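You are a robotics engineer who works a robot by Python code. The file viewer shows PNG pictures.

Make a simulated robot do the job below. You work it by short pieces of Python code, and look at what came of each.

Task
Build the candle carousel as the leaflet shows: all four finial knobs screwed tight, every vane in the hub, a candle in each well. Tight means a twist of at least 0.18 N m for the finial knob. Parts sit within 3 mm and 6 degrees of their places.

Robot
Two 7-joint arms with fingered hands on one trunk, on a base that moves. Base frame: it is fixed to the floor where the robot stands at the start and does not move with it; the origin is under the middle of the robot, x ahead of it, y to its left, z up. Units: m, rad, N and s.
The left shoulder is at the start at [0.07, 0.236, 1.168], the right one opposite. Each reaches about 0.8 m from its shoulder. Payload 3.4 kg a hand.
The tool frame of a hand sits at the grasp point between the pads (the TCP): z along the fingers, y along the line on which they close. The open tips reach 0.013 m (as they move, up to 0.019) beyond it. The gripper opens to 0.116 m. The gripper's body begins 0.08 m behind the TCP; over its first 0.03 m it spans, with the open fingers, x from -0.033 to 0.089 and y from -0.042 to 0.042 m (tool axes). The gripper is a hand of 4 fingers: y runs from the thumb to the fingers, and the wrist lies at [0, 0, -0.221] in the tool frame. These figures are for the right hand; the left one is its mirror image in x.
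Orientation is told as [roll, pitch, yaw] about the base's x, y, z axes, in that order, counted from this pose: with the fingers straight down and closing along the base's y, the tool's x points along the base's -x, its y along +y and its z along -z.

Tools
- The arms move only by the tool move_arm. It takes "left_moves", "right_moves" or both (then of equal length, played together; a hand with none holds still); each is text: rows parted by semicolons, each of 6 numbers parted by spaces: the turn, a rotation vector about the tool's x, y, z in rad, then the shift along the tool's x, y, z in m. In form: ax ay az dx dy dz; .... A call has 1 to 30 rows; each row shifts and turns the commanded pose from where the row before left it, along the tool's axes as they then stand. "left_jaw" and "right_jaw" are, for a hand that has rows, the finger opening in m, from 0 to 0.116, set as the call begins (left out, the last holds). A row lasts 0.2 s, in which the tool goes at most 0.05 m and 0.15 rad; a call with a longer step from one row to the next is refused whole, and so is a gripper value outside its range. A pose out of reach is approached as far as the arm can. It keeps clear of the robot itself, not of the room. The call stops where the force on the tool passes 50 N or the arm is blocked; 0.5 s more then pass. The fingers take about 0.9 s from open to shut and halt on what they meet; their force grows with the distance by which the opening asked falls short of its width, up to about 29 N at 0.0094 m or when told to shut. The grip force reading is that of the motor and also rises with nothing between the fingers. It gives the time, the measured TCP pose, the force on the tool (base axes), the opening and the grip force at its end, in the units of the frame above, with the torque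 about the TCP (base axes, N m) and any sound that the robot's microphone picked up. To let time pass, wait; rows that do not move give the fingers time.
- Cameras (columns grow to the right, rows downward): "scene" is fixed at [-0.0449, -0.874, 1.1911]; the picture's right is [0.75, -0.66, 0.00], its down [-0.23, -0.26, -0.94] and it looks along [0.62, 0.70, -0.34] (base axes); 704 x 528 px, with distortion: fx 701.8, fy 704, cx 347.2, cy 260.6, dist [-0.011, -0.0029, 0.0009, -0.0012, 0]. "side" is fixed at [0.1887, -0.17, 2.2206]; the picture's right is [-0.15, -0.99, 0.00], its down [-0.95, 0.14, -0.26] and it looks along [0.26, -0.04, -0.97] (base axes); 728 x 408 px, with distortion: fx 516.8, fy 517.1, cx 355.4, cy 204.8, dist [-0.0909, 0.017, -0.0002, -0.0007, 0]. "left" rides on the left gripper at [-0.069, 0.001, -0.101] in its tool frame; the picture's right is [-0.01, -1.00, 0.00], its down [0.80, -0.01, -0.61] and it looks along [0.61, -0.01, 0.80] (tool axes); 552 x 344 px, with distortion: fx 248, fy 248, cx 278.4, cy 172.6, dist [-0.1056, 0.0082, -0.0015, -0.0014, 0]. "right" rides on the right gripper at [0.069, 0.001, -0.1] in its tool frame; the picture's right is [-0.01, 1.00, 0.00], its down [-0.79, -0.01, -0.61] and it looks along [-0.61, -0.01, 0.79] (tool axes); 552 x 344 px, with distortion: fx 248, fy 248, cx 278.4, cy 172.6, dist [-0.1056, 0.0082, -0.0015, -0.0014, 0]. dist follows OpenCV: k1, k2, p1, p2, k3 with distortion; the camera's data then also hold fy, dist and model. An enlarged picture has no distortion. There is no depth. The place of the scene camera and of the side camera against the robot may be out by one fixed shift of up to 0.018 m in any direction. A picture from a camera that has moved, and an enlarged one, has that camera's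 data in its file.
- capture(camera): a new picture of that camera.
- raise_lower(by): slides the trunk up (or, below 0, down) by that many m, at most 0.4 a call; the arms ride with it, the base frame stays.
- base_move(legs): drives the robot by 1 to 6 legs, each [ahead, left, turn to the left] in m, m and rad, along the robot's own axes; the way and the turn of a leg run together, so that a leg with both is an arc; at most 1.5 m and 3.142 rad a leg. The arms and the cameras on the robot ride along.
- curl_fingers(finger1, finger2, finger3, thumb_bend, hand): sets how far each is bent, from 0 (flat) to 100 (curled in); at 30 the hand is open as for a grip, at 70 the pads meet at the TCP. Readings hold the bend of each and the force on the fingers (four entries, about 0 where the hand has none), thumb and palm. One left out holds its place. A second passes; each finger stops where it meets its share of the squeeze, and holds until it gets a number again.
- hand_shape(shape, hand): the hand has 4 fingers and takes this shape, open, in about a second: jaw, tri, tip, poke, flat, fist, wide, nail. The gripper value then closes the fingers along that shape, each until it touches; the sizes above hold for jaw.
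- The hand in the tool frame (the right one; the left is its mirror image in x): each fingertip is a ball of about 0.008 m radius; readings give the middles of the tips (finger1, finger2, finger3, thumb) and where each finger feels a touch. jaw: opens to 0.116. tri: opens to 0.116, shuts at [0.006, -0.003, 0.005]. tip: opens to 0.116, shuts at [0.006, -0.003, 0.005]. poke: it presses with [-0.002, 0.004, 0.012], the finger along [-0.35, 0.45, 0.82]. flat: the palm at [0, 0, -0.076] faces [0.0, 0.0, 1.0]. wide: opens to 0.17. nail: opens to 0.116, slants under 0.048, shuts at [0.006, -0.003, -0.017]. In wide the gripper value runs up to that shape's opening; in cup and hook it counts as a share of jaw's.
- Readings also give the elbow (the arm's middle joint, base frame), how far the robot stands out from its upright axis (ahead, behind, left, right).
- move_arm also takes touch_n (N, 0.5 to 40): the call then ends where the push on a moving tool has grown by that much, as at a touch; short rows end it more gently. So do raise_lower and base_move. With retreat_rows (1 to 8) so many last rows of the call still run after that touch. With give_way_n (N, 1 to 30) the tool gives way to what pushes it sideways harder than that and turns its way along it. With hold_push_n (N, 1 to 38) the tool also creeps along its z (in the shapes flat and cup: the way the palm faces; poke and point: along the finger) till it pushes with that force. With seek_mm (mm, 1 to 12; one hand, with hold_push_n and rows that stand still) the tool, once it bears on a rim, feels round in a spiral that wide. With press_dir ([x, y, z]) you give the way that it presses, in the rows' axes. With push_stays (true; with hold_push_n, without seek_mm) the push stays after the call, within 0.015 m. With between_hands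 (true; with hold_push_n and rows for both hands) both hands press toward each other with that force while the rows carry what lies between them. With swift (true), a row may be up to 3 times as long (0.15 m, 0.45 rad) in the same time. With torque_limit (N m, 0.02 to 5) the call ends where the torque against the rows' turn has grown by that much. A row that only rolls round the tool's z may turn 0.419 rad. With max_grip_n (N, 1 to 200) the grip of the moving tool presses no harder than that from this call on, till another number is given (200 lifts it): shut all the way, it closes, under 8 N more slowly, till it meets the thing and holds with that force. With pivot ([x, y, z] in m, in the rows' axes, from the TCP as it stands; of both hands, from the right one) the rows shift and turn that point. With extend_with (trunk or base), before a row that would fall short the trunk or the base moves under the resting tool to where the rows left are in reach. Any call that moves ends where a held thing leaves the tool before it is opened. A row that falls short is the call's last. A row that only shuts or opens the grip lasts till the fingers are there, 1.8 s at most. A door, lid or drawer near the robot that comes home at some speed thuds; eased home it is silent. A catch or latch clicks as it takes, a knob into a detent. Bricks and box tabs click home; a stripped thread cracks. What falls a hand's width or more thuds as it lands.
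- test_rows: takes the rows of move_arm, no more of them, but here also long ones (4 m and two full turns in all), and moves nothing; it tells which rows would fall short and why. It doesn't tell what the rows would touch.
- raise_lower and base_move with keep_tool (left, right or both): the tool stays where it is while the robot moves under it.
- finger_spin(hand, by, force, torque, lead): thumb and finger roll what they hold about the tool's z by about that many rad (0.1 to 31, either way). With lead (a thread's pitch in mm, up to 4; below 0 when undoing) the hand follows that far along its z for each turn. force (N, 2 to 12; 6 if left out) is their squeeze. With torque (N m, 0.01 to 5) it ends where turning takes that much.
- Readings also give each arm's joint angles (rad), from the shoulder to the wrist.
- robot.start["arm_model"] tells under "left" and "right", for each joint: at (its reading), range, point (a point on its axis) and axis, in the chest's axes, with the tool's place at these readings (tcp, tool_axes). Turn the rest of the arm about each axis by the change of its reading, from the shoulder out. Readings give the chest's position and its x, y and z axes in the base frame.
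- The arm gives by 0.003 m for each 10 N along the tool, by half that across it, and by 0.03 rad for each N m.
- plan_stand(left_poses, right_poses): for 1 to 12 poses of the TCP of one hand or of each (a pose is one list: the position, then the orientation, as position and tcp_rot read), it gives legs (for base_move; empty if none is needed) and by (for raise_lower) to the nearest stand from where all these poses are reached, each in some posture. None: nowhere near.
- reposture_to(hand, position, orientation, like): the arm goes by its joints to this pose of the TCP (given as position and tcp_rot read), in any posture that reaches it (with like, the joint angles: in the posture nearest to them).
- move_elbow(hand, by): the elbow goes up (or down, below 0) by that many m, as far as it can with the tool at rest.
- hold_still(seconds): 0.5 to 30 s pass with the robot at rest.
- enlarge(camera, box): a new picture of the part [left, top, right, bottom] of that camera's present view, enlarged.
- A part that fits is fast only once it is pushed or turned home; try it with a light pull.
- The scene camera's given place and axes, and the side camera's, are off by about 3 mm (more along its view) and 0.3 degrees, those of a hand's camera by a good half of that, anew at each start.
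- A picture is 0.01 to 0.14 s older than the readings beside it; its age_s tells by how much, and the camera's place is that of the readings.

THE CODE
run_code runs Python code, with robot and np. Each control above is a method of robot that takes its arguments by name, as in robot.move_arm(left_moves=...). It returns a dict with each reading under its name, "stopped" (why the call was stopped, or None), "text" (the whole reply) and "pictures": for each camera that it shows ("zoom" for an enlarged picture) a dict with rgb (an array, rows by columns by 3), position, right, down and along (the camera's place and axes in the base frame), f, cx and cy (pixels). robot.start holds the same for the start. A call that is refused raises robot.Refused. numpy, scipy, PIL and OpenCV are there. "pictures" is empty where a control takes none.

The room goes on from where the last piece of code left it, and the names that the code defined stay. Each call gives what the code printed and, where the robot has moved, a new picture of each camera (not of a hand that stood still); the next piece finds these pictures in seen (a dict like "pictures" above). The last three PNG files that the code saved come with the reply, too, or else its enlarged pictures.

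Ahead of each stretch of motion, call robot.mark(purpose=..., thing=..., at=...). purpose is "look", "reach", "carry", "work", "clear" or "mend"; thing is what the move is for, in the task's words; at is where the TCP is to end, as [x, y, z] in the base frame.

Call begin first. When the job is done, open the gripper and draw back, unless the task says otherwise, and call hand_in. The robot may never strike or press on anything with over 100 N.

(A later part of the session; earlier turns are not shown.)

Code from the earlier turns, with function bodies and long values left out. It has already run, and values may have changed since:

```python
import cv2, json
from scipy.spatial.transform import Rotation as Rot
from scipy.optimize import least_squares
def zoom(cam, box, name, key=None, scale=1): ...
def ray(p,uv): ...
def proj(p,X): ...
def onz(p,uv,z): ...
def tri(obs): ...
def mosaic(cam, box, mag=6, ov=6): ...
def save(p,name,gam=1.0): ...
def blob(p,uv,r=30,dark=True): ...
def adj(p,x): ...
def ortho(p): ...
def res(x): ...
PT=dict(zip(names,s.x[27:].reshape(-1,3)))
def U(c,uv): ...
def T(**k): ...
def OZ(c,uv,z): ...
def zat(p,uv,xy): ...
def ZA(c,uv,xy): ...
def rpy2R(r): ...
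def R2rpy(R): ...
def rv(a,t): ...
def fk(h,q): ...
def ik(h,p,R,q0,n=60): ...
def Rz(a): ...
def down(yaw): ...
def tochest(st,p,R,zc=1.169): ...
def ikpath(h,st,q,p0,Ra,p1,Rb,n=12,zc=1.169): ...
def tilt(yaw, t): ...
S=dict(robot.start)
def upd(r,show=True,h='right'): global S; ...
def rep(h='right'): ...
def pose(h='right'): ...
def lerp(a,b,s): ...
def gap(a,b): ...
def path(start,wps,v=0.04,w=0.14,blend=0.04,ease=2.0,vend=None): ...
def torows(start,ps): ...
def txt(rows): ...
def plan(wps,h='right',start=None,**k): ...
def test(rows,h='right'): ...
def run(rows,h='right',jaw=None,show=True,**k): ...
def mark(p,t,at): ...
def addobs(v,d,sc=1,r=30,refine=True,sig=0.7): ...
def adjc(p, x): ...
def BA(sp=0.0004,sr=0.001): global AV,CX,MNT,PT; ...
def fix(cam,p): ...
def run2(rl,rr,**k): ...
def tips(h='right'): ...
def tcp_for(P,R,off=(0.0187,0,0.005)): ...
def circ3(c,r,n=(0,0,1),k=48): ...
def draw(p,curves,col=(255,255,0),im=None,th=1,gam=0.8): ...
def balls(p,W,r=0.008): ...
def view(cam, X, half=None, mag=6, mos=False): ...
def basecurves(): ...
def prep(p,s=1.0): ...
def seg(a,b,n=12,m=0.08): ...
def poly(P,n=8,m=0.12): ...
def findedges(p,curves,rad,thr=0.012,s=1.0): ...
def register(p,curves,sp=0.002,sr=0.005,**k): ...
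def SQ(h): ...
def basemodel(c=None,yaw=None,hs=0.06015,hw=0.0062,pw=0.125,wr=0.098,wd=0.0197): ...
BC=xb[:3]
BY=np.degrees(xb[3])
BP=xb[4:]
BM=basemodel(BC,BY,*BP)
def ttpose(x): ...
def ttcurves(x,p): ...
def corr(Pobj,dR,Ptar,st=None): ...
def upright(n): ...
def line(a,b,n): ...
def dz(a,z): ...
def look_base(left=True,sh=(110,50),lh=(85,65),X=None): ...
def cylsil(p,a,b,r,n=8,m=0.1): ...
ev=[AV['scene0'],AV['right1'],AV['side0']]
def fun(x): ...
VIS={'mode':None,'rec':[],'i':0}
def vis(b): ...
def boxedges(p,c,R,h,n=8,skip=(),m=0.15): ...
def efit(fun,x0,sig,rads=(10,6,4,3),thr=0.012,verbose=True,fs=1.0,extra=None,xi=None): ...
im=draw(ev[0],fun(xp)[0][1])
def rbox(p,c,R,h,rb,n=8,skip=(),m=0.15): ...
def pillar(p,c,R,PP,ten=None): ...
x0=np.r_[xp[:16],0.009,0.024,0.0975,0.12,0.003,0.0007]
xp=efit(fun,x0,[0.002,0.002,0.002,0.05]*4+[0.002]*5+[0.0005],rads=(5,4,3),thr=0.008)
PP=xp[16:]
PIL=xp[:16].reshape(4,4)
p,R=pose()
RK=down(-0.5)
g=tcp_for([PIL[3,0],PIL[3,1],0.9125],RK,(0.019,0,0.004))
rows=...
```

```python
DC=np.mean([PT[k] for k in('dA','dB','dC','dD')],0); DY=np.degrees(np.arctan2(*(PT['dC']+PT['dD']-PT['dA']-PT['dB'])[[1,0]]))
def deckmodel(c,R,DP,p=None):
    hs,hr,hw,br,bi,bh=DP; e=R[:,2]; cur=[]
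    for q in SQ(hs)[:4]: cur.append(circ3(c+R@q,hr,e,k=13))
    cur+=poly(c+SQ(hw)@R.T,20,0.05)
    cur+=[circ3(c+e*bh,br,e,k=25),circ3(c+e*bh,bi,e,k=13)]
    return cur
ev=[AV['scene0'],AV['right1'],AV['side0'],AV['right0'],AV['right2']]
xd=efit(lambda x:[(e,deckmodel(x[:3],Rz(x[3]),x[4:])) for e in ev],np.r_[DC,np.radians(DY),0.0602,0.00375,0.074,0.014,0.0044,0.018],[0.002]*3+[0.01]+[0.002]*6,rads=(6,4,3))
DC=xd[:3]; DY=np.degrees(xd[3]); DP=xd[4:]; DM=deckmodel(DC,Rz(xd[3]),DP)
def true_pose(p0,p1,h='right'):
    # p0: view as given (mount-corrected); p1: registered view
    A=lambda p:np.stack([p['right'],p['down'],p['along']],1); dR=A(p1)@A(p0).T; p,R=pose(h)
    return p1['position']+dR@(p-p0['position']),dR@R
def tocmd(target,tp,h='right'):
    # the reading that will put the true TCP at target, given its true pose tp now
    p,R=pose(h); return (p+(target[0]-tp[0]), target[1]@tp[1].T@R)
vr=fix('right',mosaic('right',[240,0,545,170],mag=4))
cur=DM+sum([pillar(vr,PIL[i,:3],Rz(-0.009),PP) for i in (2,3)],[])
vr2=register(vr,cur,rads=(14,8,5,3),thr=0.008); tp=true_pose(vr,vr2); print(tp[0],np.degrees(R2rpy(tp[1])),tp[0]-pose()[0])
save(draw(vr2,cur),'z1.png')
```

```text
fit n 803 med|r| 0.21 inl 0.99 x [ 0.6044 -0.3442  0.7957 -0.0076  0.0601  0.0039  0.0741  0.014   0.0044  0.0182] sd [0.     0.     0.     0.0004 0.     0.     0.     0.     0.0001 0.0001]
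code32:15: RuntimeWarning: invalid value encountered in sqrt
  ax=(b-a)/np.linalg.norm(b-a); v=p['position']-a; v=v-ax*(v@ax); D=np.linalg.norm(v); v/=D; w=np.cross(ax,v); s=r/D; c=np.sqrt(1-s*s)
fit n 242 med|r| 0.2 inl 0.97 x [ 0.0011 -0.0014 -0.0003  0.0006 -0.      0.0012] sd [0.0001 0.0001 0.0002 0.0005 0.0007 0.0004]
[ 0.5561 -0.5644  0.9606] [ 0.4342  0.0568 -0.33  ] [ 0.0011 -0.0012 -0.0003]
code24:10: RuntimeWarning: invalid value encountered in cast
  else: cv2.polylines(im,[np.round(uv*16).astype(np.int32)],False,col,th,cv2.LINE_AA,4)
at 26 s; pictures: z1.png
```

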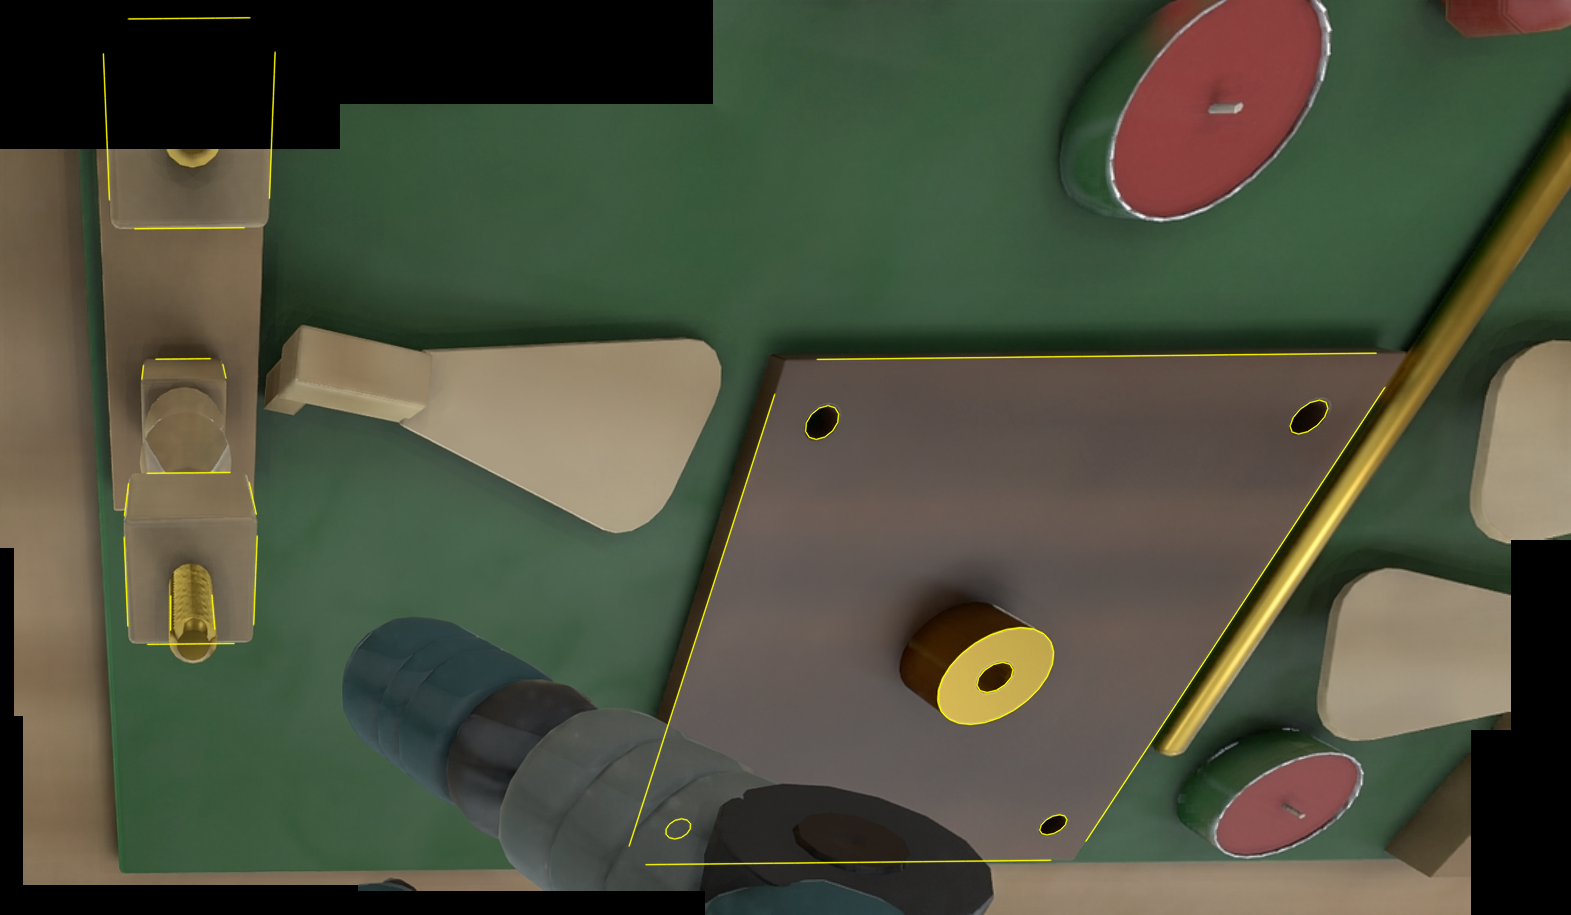

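```python
def cylsil(p,a,b,r,n=8,m=0.1):
    ax=(b-a)/np.linalg.norm(b-a); v=p['position']-a; v=v-ax*(v@ax); D=np.linalg.norm(v); v/=D; w=np.cross(ax,v); s=min(r/D,0.95); c=np.sqrt(1-s*s)
    return [seg(a+r*(s*v+k*c*w),b+r*(s*v+k*c*w),n,m) for k in(-1,1)]
g=(tcp_for([PIL[3,0],PIL[3,1],0.9125],RK,(0.019,0,0.004)),RK)
t=tocmd(g,tp)
mark('reach','pillar',t[0])
r=run(plan([(t[0]+[0,0,0.025],t[1]),t],v=0.02,blend=0.012))
r=run([np.zeros(6)],jaw=0.0); tips(); print(S.get('right_touch'))
```

```text
t 27.7 stop: None | p [0.5523, -0.5594, 0.9168] rpy [-0.2 -0.1 -0.5] F [0.6, 0.4, -0.3] M [0.02, -0.01, -0.02] w 0.0387 g 0.1
   >> right joints allow a turn about the tool's z of: [1.745, -4.189]
t 29.3 stop: None | p [0.5522, -0.5595, 0.9167] rpy [-0.2 -0.1 -0.5] F [0.0, 0.3, 0.3] M [-0.03, 0.03, 0.02] w 0.0138 g 0.1
   >> right joints allow a turn about the tool's z of: [1.745, -4.189]
tips tool [[0.0193, 0.0192, 0.0039], [-0.0184, 0.0153, 0.0052], [-0.0185, -0.0086, 0.0052], [0.0198, -0.0148, 0.0041]] forces [0.1, 0.0, 0.0, 0.0, 0.1, 0.0]
None
at 29 s; pictures: scene, right, side
```

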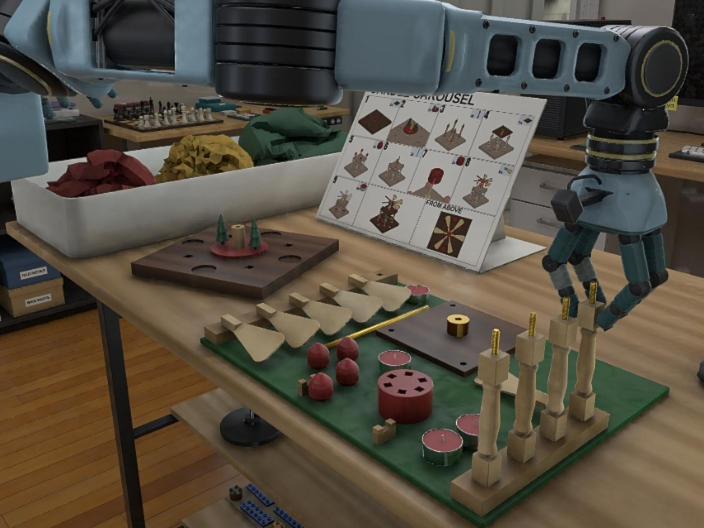

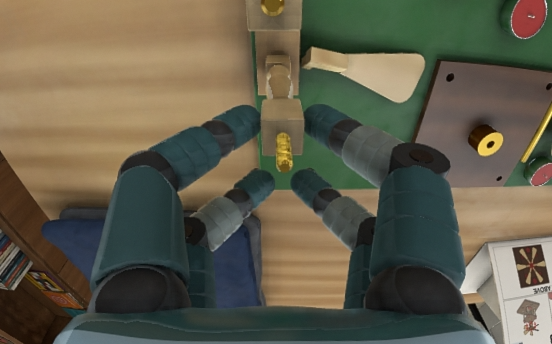

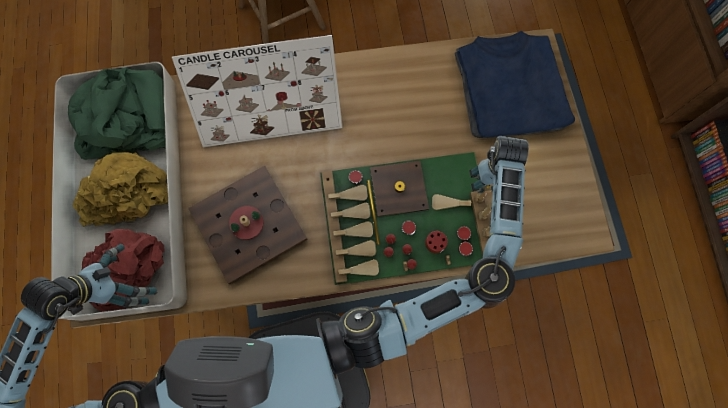

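```python
r=upd(robot.hold_still(seconds=0.5)); tips(); print(S.get('right_touch'),S['right_bend'])
```

```text
t 29.8 stop: None | p [0.5521, -0.5595, 0.9171] rpy [-0.5 -0.1 -0.4] F [-0.4, 1.2, 1.3] M [-0.01, -0.02, 0.0] w 0.0084 g 0.0
tips tool [[0.0186, 0.0166, 0.0054], [-0.0189, 0.0103, 0.0053], [-0.0192, -0.0044, 0.0048], [0.0193, -0.0146, 0.0044]] forces [0.8, 0.1, 0.0, 0.1, 1.0, 0.0]
[[0.0187, 0.0096, 0.0048], None, None, [0.0195, -0.0077, 0.0051]] [64.0, 68.0, 72.0, 66.0]
at 30 s; pictures: scene, right, side
```

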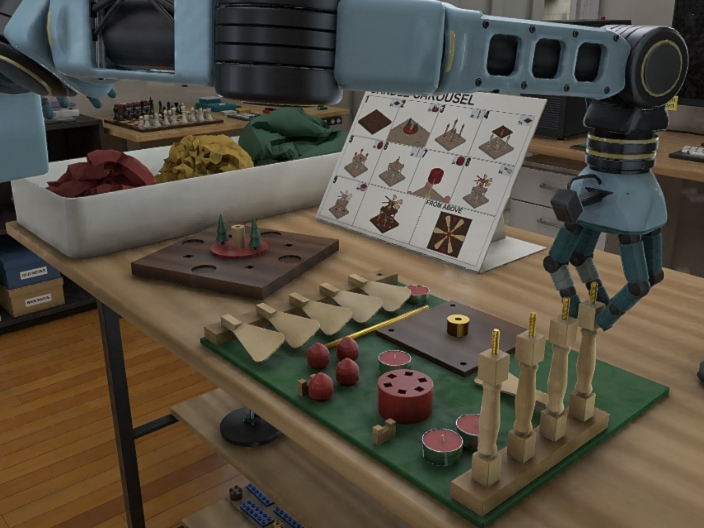

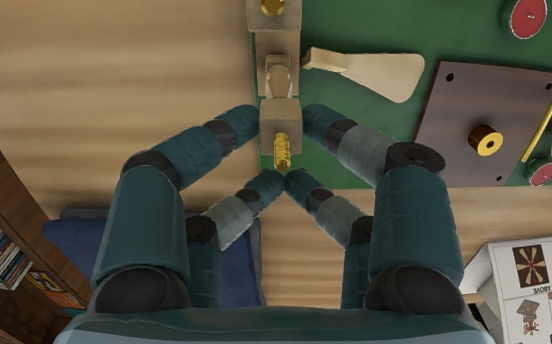

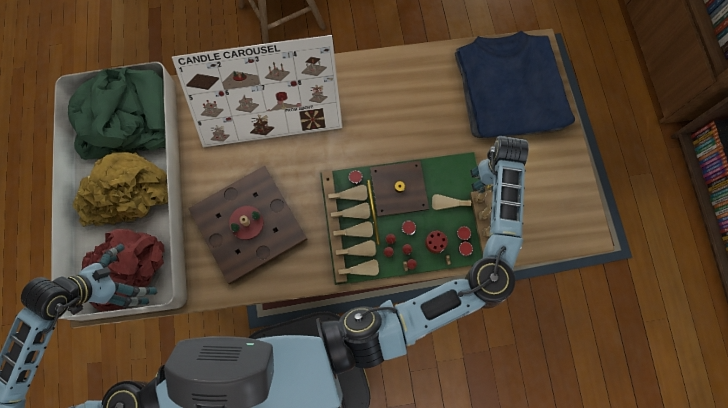

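```python
r=upd(robot.hold_still(seconds=0.8)); tips(); print(S.get('right_touch'),S['right_bend'])
```

```text
t 30.6 stop: None | p [0.5522, -0.5594, 0.9168] rpy [-0.3 -0.1 -0.3] F [-0.5, 0.1, 0.3] M [0.02, -0.01, 0.0] w 0.0076 g 28.7
tips tool [[0.0191, 0.0151, 0.0056], [-0.019, 0.0062, 0.0055], [-0.0194, -0.0032, 0.0046], [0.0191, -0.0121, 0.0031]] forces [22.4, 0.1, 0.0, 0.1, 22.0, 0.1]
[[0.0178, 0.0112, 0.0041], None, None, [0.0191, -0.0078, 0.0042]] [65.0, 71.0, 72.0, 66.0]
at 31 s; pictures: scene, side
```

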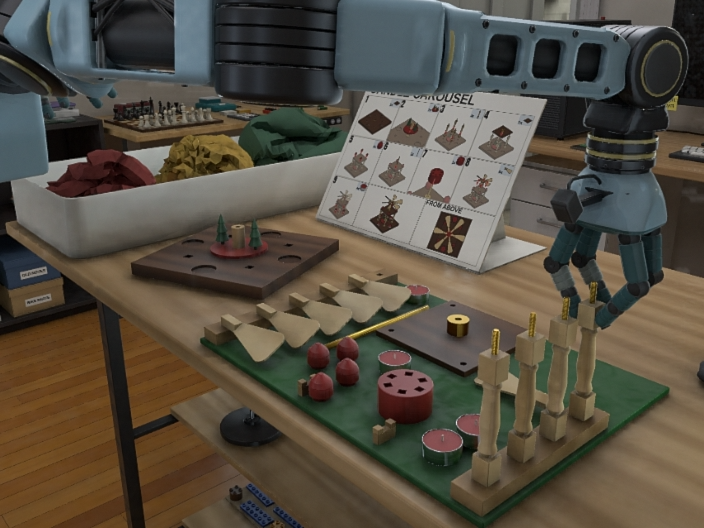

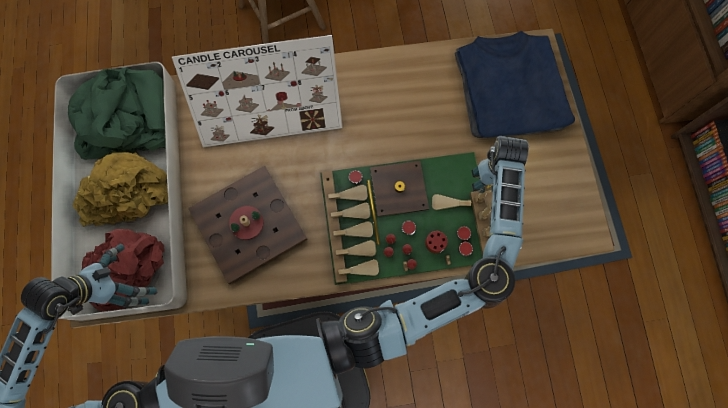

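```python
HOLE={k:BC+Rz(np.radians(BY))@np.array([sx*BP[0],sy*BP[0],0]) for k,(sx,sy) in dict(A=(-1,1),B=(-1,-1),C=(1,1),D=(1,-1)).items()}; print(HOLE)
RB=down(BY)
def carry_pillar(k,via,hz=0.024,off=(0.019,0.001,0.1125)):
    a=pose(); hov=tcp_for(HOLE[k]+[0,0,hz],RB,off)
    ps=[dz(a,z) for z in (0.004,0.011,0.021)]
    ps+=path(ps[-1],[(a[0]+[0,0,0.09],a[1],0.045)]+via+[(hov+[0,0,0.07],RB,0.03),(hov,RB)],blend=0.08,ease=1.5)
    return torows(a,ps),hov
rows,hov=carry_pillar('C',[]); test(rows)
mark('carry','pillar',hov)
r=run(rows); tips(); print(hov,S['right_joint angles'])
```

```text
{'A': array([0.4867, 0.1334, 0.8007]), 'B': array([0.5326, 0.0222, 0.8007]), 'C': array([0.5979, 0.1793, 0.8007]), 'D': array([0.6438, 0.0681, 0.8007])}
27 rows: every row is in reach
right fingertips at the last pose, as now bent (base frame): [[0.593, 0.191, 0.936], [0.632, 0.197, 0.935], [0.635, 0.189, 0.936], [0.604, 0.166, 0.937]]
t 37.4 stop: None | p [0.6161, 0.1843, 0.9394] rpy [ 0.2  0.1 22.5] F [-0.1, -0.5, -0.1] M [0.04, -0.01, -0.01] w 0.0076 g 28.7
   >> right joints allow a turn about the tool's z of: [0.698, -5.236]
tips tool [[0.019, 0.0144, 0.0038], [-0.019, 0.0062, 0.0055], [-0.0194, -0.0032, 0.0046], [0.0191, -0.0121, 0.0031]] forces [28.2, 0.0, 0.0, 0.0, 28.2, 0.0]
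[0.6158 0.1857 0.9372] [1.492, -0.086, -1.44, 0.913, -1.714, 1.628, 2.318]
at 37 s; pictures: scene, right, side
```

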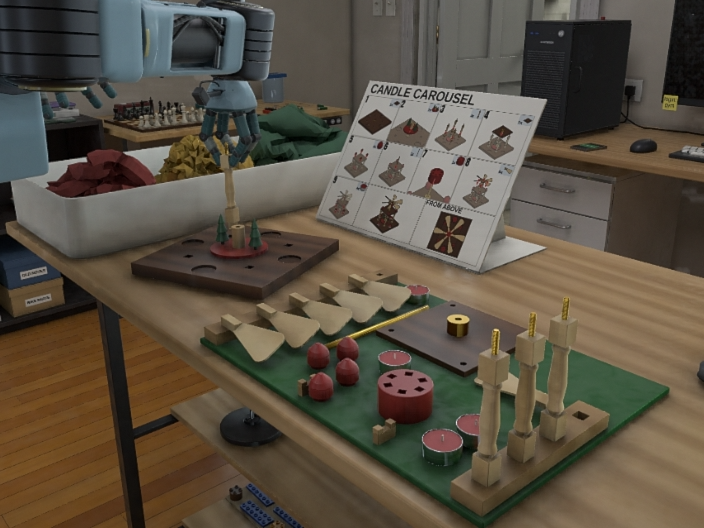

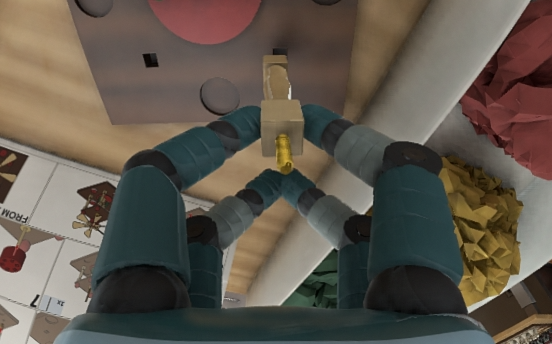

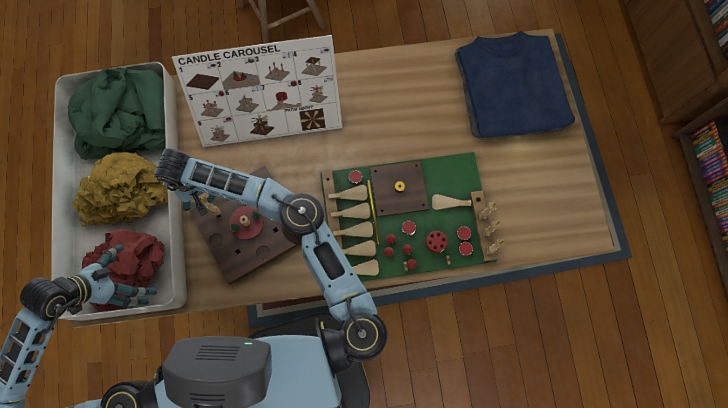

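```python
def look3(X,sh=(110,85),lh=(85,85),rbox_=(130,0,400,180),model=None,rmag=4):
    vs,vl=look_base(sh=sh,lh=lh,X=X)
    vr0=fix('right',mosaic('right',list(rbox_),mag=rmag)); vr=register(vr0,model or BM,rads=(12,8,5,3),thr=0.008)
    return vs,vl,vr,true_pose(vr0,vr)
def Rxyz(x,yaw): return Rot.from_rotvec([x[0],x[1],0]).as_matrix()@Rz(np.radians(yaw)+x[2])
def crop(im,p,pts,m=60):
    uv=proj(p,pts); x0,y0=np.maximum(uv.min(0)-m,0).astype(int); x1,y1=(uv.max(0)+m).astype(int); return im[y0:y1,x0:x1]
def hcat(ims,H=None):
    H=H or max(i.shape[0] for i in ims); return np.hstack([cv2.resize(i,(max(1,int(i.shape[1]*H/i.shape[0])),H),interpolation=cv2.INTER_CUBIC) for i in ims])
vs,vl,vr,tp=look3(BC+[0,0,0.04])
print('true-read',tp[0]-pose()[0])
c0=tp[0]+tp[1]@np.array([0.019,0.0015,0.1125])
x=efit(lambda x:[(p,pillar(p,x[:3],Rxyz(x[3:],BY),PP)) for p in(vs,vl,vr)],np.r_[c0,0,0,0],[0.003]*3+[0.03]*3,rads=(14,8,5,3),thr=0.008)
print(x[:3]-HOLE['C'],np.degrees(x[3:]))
def showp(x,k,ten,name='z1.png'):
    R=Rxyz(x[3:],BY); save(hcat([crop(draw(p,BM+pillar(p,x[:3],R,PP,ten)),p,[HOLE[k],x[:3]+[0,0,0.14]],90) for p in(vs,vl,vr)],800),name)
showp(x,'C',None)
save(hcat([crop(draw(p,[]),p,[HOLE['C'],x[:3]+[0,0,0.02]],50) for p in(vs,vl,vr)],600),'z2.png')
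```

```text
fit n 108 med|r| 0.41 inl 0.88 x [ 0.0019  0.0006 -0.0016  0.0021 -0.0035  0.002 ] sd [0.0007 0.0007 0.0003 0.0026 0.003  0.0009]
true-read [ 0.0022  0.001  -0.0013]
fit n 254 med|r| 0.5 inl 0.83 x [ 0.6023  0.1762  0.8277 -0.0337 -0.0112  0.0079] sd [0.0001 0.0001 0.0001 0.0007 0.0008 0.0061]
[ 0.0044 -0.0032  0.027 ] [-1.931  -0.6428  0.4549]
at 37 s; pictures: z1.png, z2.png
```

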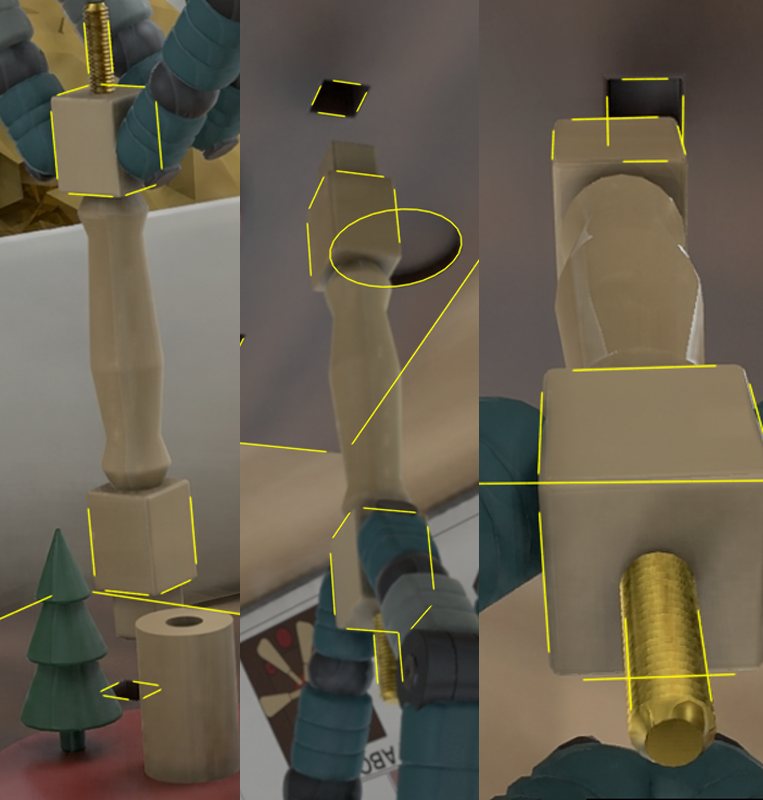

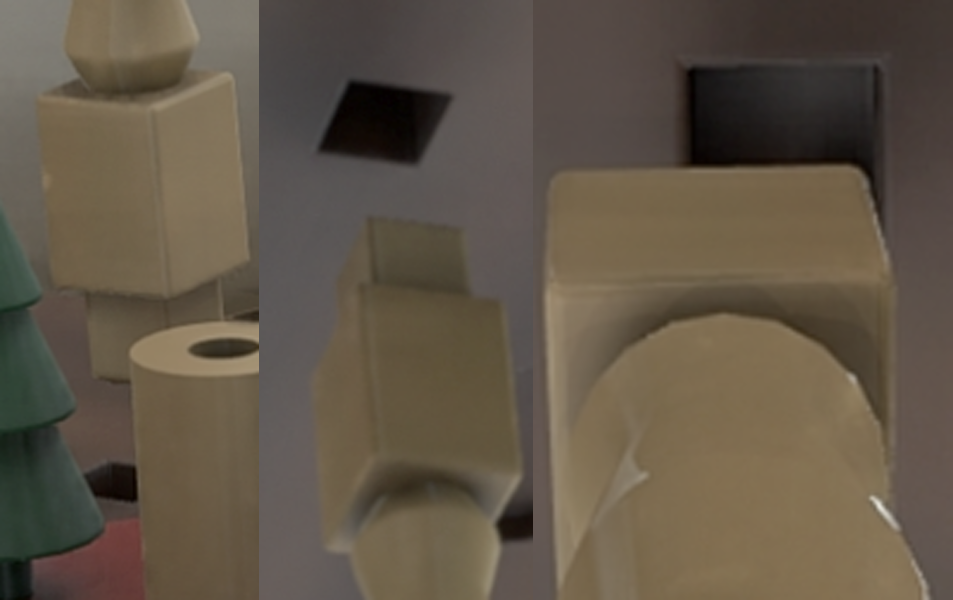

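```python
x=efit(lambda x:[(p,pillar(p,x[:3],Rxyz(x[3:6],BY),PP,[x[6],x[7],0.0005])) for p in(vs,vl,vr)],np.r_[x,0.006,0.012],[0.003]*3+[0.03]*3+[0.001,0.003],rads=(8,5,3),thr=0.008)
TEN=[x[6],x[7],0.0005]; print(TEN); x=x[:6]; showp(x,'C',TEN)
def pil_to(x,k,h):
    R=Rxyz(x[3:],BY); return corr(x[:3]-(tp[0]-pose()[0]),Rz(np.radians(BY))@R.T,HOLE[k]+[0,0,h]-(tp[0]-pose()[0]))
a=pil_to(x,'C',TEN[1]+0.0025)
mark('carry','pillar',a[0])
r=run(plan([a],v=0.006,w=0.02,ease=1)); print(a[0],np.degrees(R2rpy(a[1])))
```

```text
fit n 300 med|r| 0.53 inl 0.83 x [ 0.6023  0.1761  0.8277 -0.0342 -0.0102  0.0085  0.0062  0.0122] sd [0.0001 0.0001 0.0001 0.0007 0.0008 0.0059 0.0001 0.0002]
[np.float64(0.0061834989168364244), np.float64(0.012210096235902879), 0.0005]
t 38.7 stop: None | p [0.6133, 0.1843, 0.9279] rpy [ 2.2 -0.2 22. ] F [-0.8, -0.5, 0.3] M [0.03, 0.02, -0.01] w 0.0076 g 29.3
   >> right joints allow a turn about the tool's z of: [0.698, -5.236]
[0.6129 0.1836 0.9272] [ 2.2082 -0.0948 21.9754]
at 39 s; pictures: scene, right, side, z1.png
```

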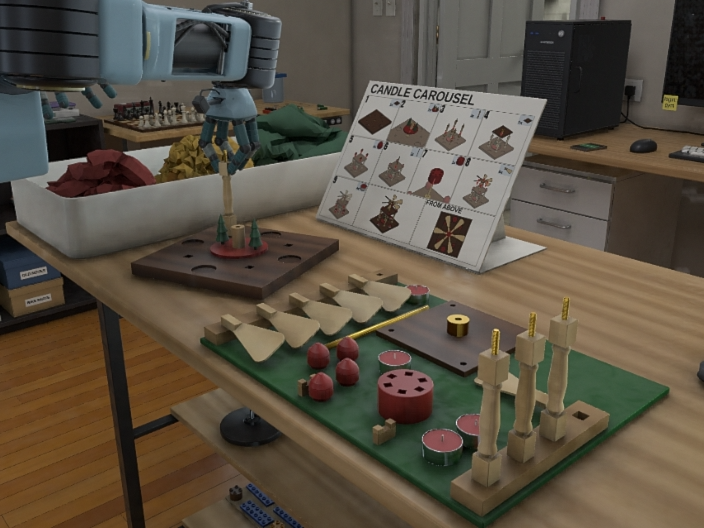

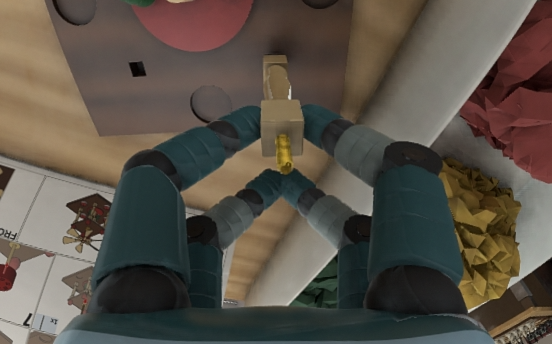

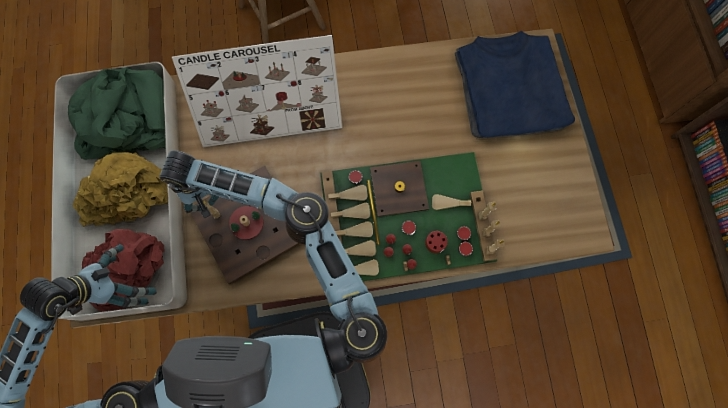

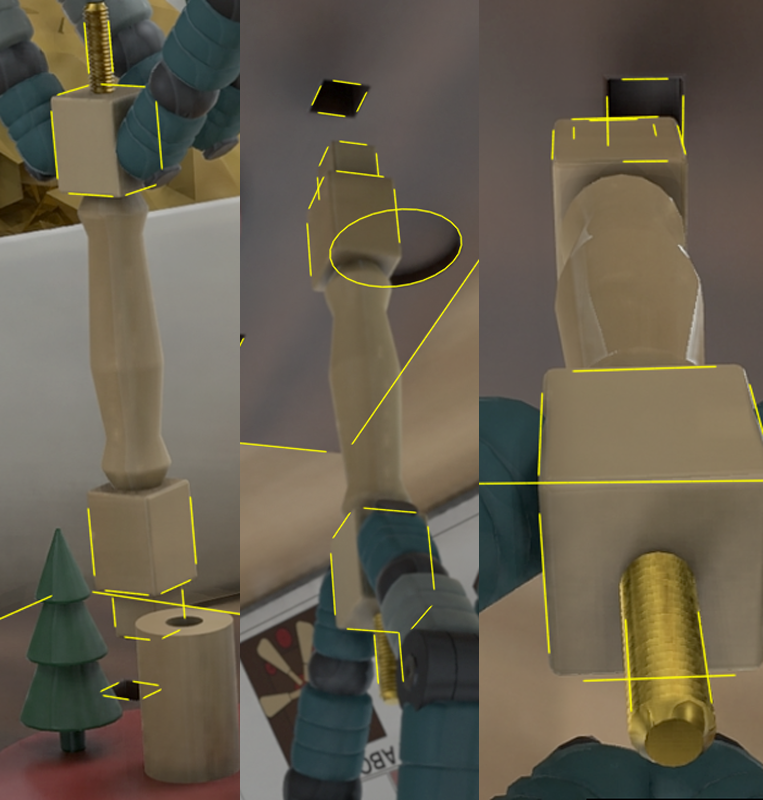

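```python
def meas_pillar(k,h,rads=(8,5,3),show=True):
    global vs,vl,vr,tp
    vs,vl,vr,tp=look3(BC+[0,0,0.04])
    x=efit(lambda x:[(p,pillar(p,x[:3],Rxyz(x[3:],BY),PP,TEN)) for p in(vs,vl,vr)],np.r_[HOLE[k]+[0,0,h] if np.isscalar(h) else tp[0]+tp[1]@np.array(h),0,0,0],[0.003]*3+[0.03]*3,rads=rads,thr=0.008)
    R=Rxyz(x[3:],BY); print('block',1000*(x[:3]-HOLE[k]),'tip',1000*(x[:3]-R[:,2]*TEN[1]-HOLE[k]),'deg',np.degrees(x[3:]),'true-read',1000*(tp[0]-pose()[0]),'in tool',tp[1].T@(x[:3]-tp[0]))
    if show: showp(x,k,TEN)
    return x
x=meas_pillar('C',TEN[1]+0.0025)
```

```text
fit n 83 med|r| 0.5 inl 0.87 x [ 0.0018 -0.0002 -0.003   0.0033 -0.0026  0.0018] sd [0.0007 0.0008 0.0003 0.0031 0.0031 0.0011]
fit n 280 med|r| 0.51 inl 0.84 x [ 0.5978  0.1804  0.8153  0.0017 -0.0015 -0.0015] sd [0.0001 0.0001 0.0001 0.0007 0.0007 0.0059]
block [-0.044   1.1032 14.6021] tip [-0.0261  1.124   2.392 ] deg [ 0.0978 -0.0842 -0.0858] true-read [ 2.0216  0.2571 -2.6922] in tool [ 0.0185 -0.0017  0.1098]
at 39 s; pictures: z1.png
```

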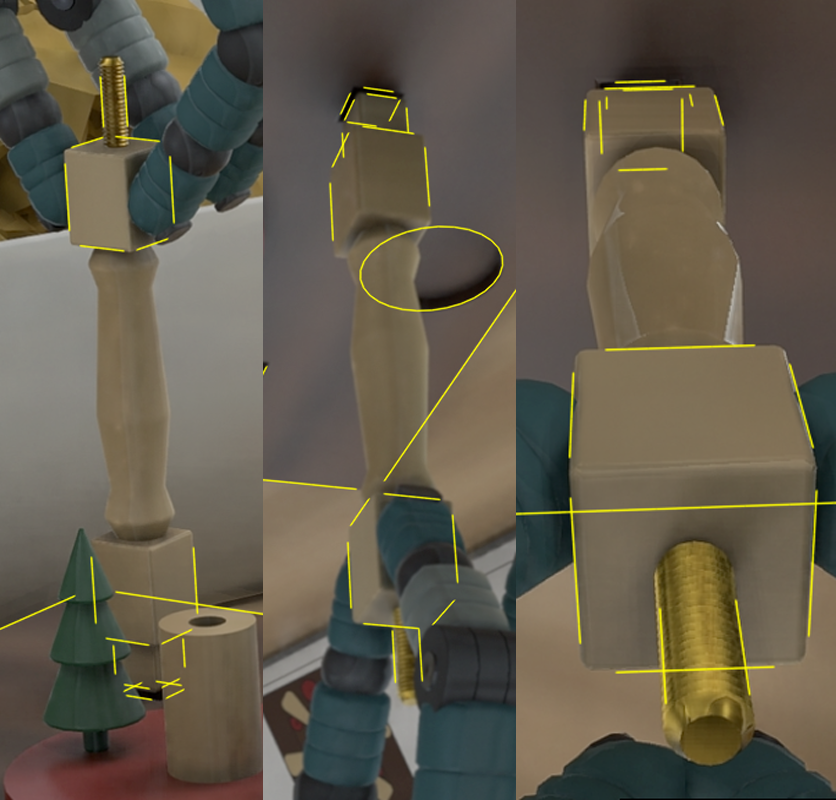

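```python
def insert_pillar(x,k,tn=4):
    a=pil_to(x,k,TEN[1]+0.001)
    ps=line(pose(),a,2)+line(a,dz(a,-0.003),3)+line(dz(a,-0.003),dz(a,-0.0145),6)
    mark('carry','pillar',ps[-1][0]); z0=pose()[0][2]
    r=run(torows(pose(),ps),touch_n=tn); print('went down',z0-pose()[0][2]); tips()
insert_pillar(x,'C')
```

```text
t 42.0 stop: stopped in row 11 (right hand): the force on the tool changed by as much as was asked; the commanded pose now lies on the row's line, as far along as the tool got | p [0.6142, 0.1836, 0.9143] rpy [ 2.2 -0.2 21.9] F [0.1, -0.3, -0.2] M [0.0, 0.01, 0.01] w 0.0076 g 29.1
   >> right joints allow a turn about the tool's z of: [0.698, -5.236] / stopped in row 11 (right hand): the force on the tool changed by as much as was asked; the commanded pose now lies on the row's line, as far along as the tool got
went down 0.013599999999999945
tips tool [[0.019, 0.0144, 0.0038], [-0.019, 0.0062, 0.0055], [-0.0194, -0.0032, 0.0046], [0.0191, -0.0121, 0.0031]] forces [28.6, 0.0, 0.0, 0.0, 28.6, 0.0]
at 42 s; pictures: scene, right, side
```

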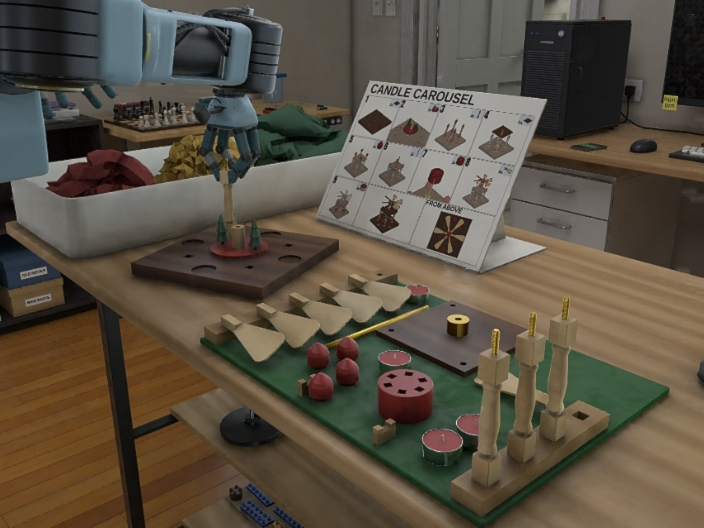

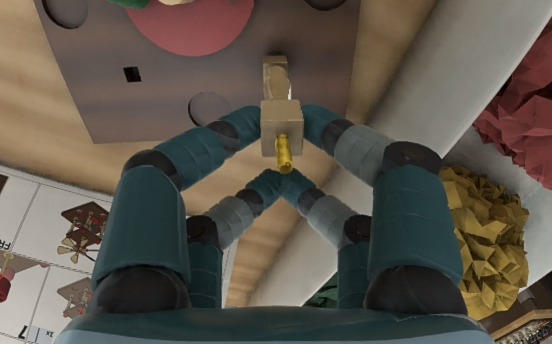

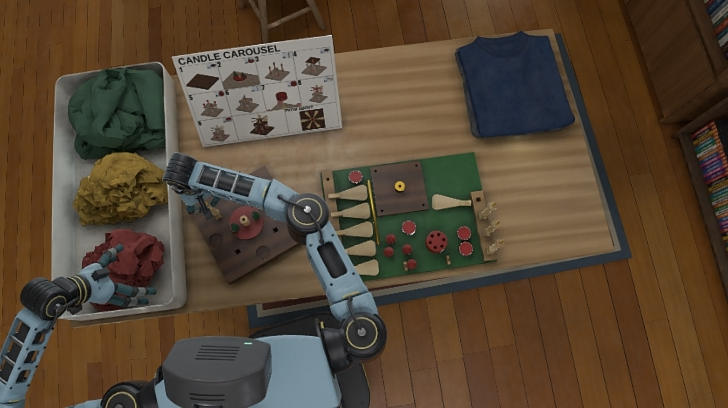

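```python
def press(n=15,k=5,what='pillar',**kw):
    mark('work',what,pose()[0]); R=pose()[1]
    return run([np.zeros(6)]*k,hold_push_n=n,press_dir=[round(float(v),4) for v in R.T@[0,0,-1]],**kw)
r=press(15); tips()
x=meas_pillar('C',0.0)
```

```text
t 43.1 stop: None | p [0.613, 0.1837, 0.9135] rpy [ 2.2  0.1 21.9] F [0.2, 1.7, 14.1] M [-0.07, 0.23, -0.02] w 0.0097 g 29.1
   >> right joints allow a turn about the tool's z of: [0.698, -5.236]
tips tool [[0.0185, 0.0132, 0.0037], [-0.019, 0.0062, 0.0055], [-0.0194, -0.0032, 0.0046], [0.0195, -0.013, 0.0032]] forces [32.0, 0.1, 0.0, 0.0, 31.2, 0.1]
fit n 84 med|r| 0.53 inl 0.86 x [ 0.0014  0.0005 -0.002   0.0046 -0.0022  0.0026] sd [0.0007 0.0007 0.0003 0.0028 0.0031 0.0009]
fit n 255 med|r| 0.48 inl 0.85 x [ 0.5981  0.1791  0.8009  0.007  -0.0016  0.0019] sd [0.0001 0.0001 0.0001 0.0007 0.0008 0.0064]
block [ 0.2431 -0.2314  0.2618] tip [  0.2626  -0.1456 -11.948 ] deg [ 0.4026 -0.0913  0.1065] true-read [ 1.5666  1.1229 -1.709 ] in tool [ 0.0177 -0.0038  0.1107]
at 43 s; pictures: scene, side, z1.png
```

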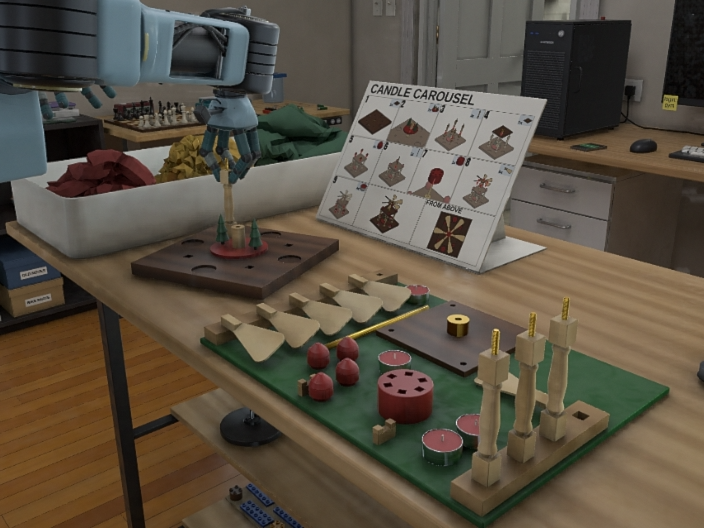

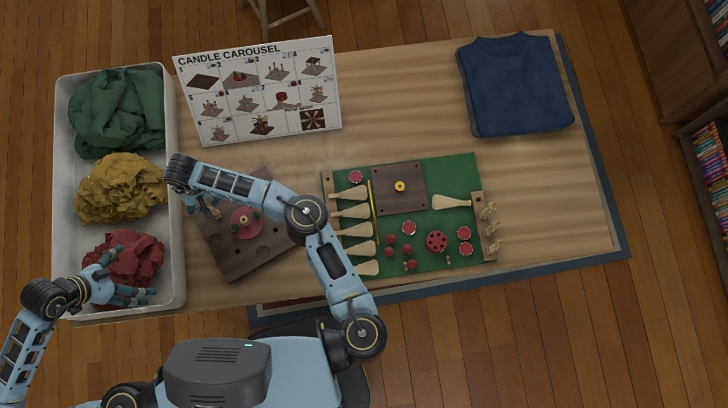

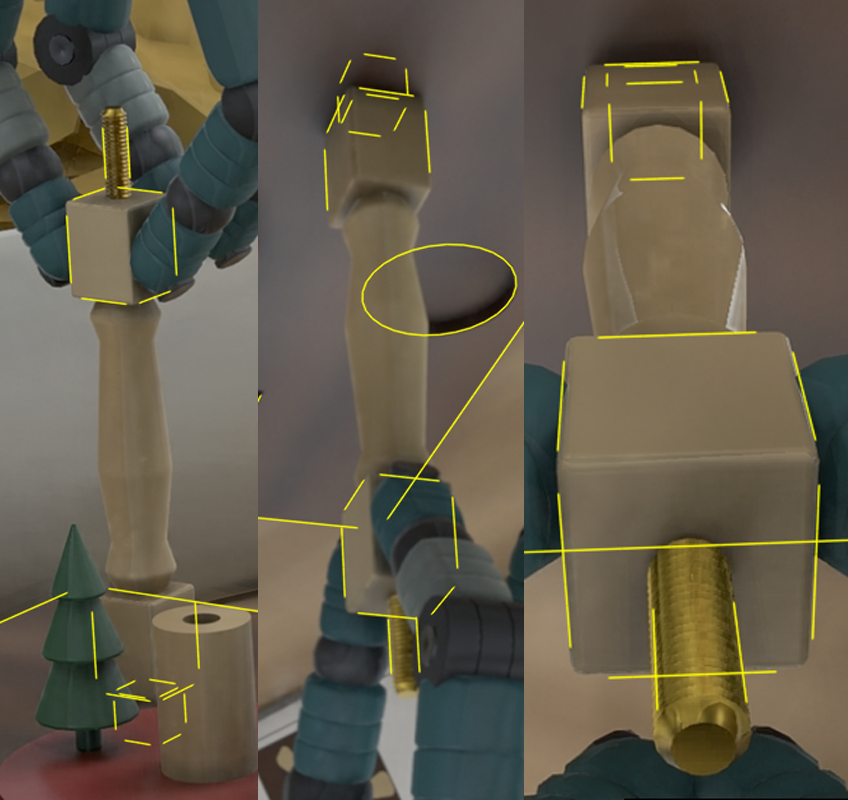

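```python
def pull(d=0.003,n=4,tn=3,what='pillar'):
    a=pose(); mark('work',what,a[0]+[0,0,d])
    r=run(torows(a,line(a,dz(a,d),n))+[np.zeros(6)]*2,touch_n=tn); print('rose',pose()[0][2]-a[0][2],S.get('right_mean force')); return r
r=pull(); tips()
```

```text
t 44.5 stop: None | p [0.6129, 0.1834, 0.9138] rpy [ 2.1 -0.1 21.8] F [0.5, 0.4, 9.0] M [-0.09, 0.18, -0.02] w 0.0096 g 29.1
   >> right joints allow a turn about the tool's z of: [0.698, -5.236]
rose 0.00029999999999996696 [0.52, 0.91, 9.24]
tips tool [[0.0185, 0.0132, 0.0037], [-0.019, 0.0062, 0.0055], [-0.0194, -0.0032, 0.0046], [0.0195, -0.013, 0.0032]] forces [31.0, 0.0, 0.1, 0.1, 30.5, 0.0]
at 45 s; pictures: scene, side
```

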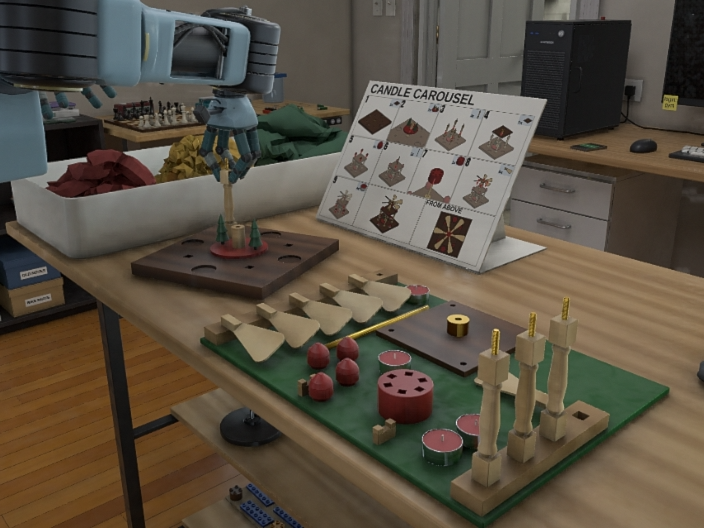

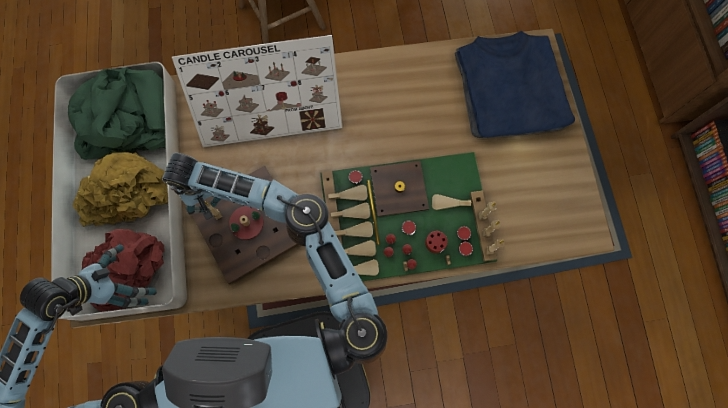

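```python
r=pull(d=0.0065,n=5,tn=12); tips()
```

```text
t 46.1 stop: None | p [0.6137, 0.1819, 0.9161] rpy [ 2.  -0.3 21.9] F [-0.2, -1.2, 0.1] M [-0.02, 0.02, 0.02] w 0.0093 g 29.5
   >> right joints allow a turn about the tool's z of: [0.698, -5.236]
rose 0.0023000000000000798 [0.26, 0.08, -0.13]
tips tool [[0.0185, 0.0132, 0.0037], [-0.019, 0.0062, 0.0055], [-0.0194, -0.0032, 0.0046], [0.0195, -0.013, 0.0032]] forces [29.1, 0.0, 0.1, 0.0, 29.0, 0.1]
at 46 s; pictures: scene, right, side
```

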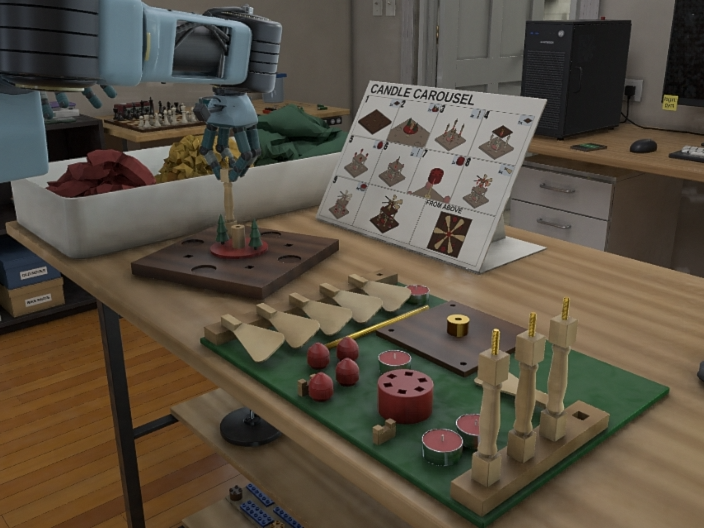

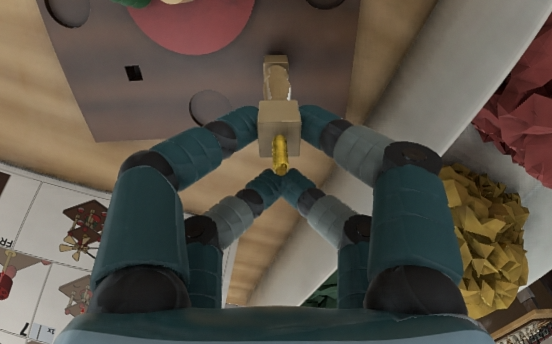

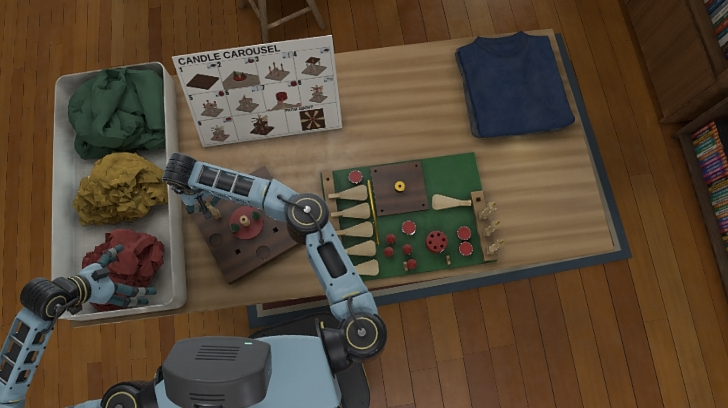

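```python
x=meas_pillar('C',0.0015)
```

```text
fit n 50 med|r| 0.63 inl 0.68 x [ 0.0008 -0.0007 -0.0013  0.0049 -0.001  -0.0005] sd [0.0008 0.0008 0.0003 0.0032 0.0036 0.0019]
fit n 190 med|r| 0.75 inl 0.73 x [ 0.5985  0.1793  0.8035  0.0026 -0.0063  0.0384] sd [0.0001 0.0001 0.0001 0.001  0.001  0.0101]
block [ 0.614  -0.0647  2.8322] tip [ 0.6909 -0.0331 -9.3777] deg [ 0.1481 -0.3611  2.2021] true-read [ 0.8718 -0.2942 -1.087 ] in tool [ 0.0167 -0.0005  0.1114]
at 46 s; pictures: z1.png
```

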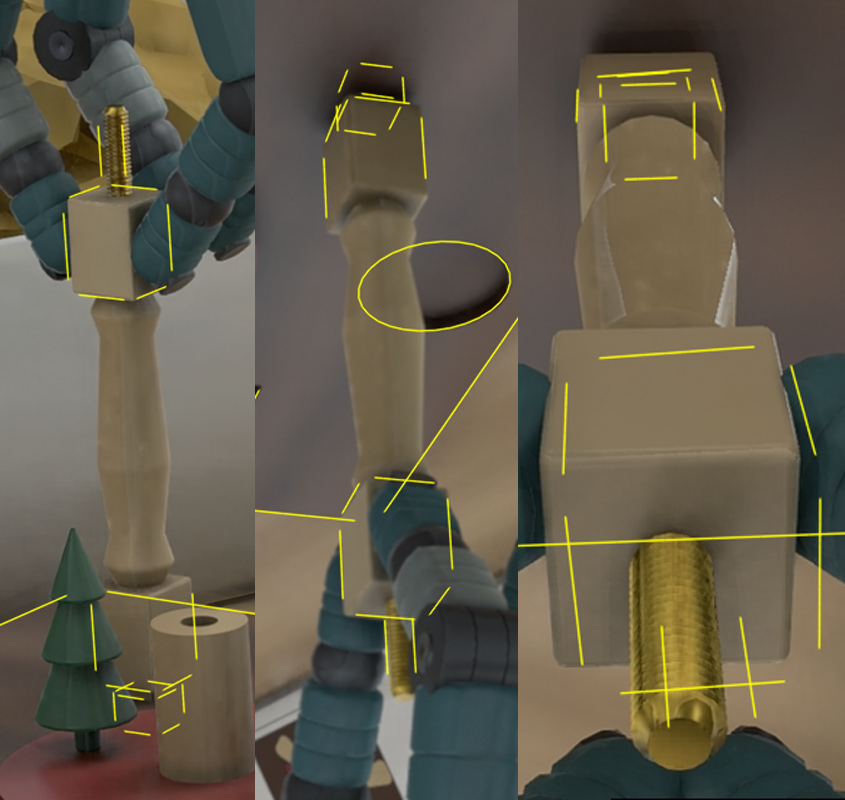

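```python
def pushhome(d=0.02,tn=25,step=0.0025,what='pillar'):
    a=pose(); mark('work',what,a[0]-[0,0,0.002])
    r=run(torows(a,line(a,dz(a,-d),int(round(d/step)))),touch_n=tn); print('sank',a[0][2]-pose()[0][2]); return r
r=pushhome(0.0225,25); tips()
```

```text
t 48.6 stop: stopped in row 9 (right hand): the held thing left the tool; the commanded pose is now the measured one | p [0.6135, 0.1838, 0.8967] rpy [ 2.  -0.3 21.9] F [0.3, 0.6, -0.1] M [0.0, 0.03, -0.02] w 0.0 g 2.8
   >> right joints allow a turn about the tool's z of: [0.698, -5.236] / stopped in row 9 (right hand): the held thing left the tool; the commanded pose is now the measured one
sank 0.019399999999999973
tips tool [[0.0183, 0.0075, 0.0043], [-0.0195, 0.0069, 0.0059], [-0.0191, -0.0066, 0.0056], [0.0176, -0.0085, 0.0051]] forces [0.0, 0.1, 0.1, 0.0, 0.0, 0.0]
at 49 s; pictures: scene, right, side
```

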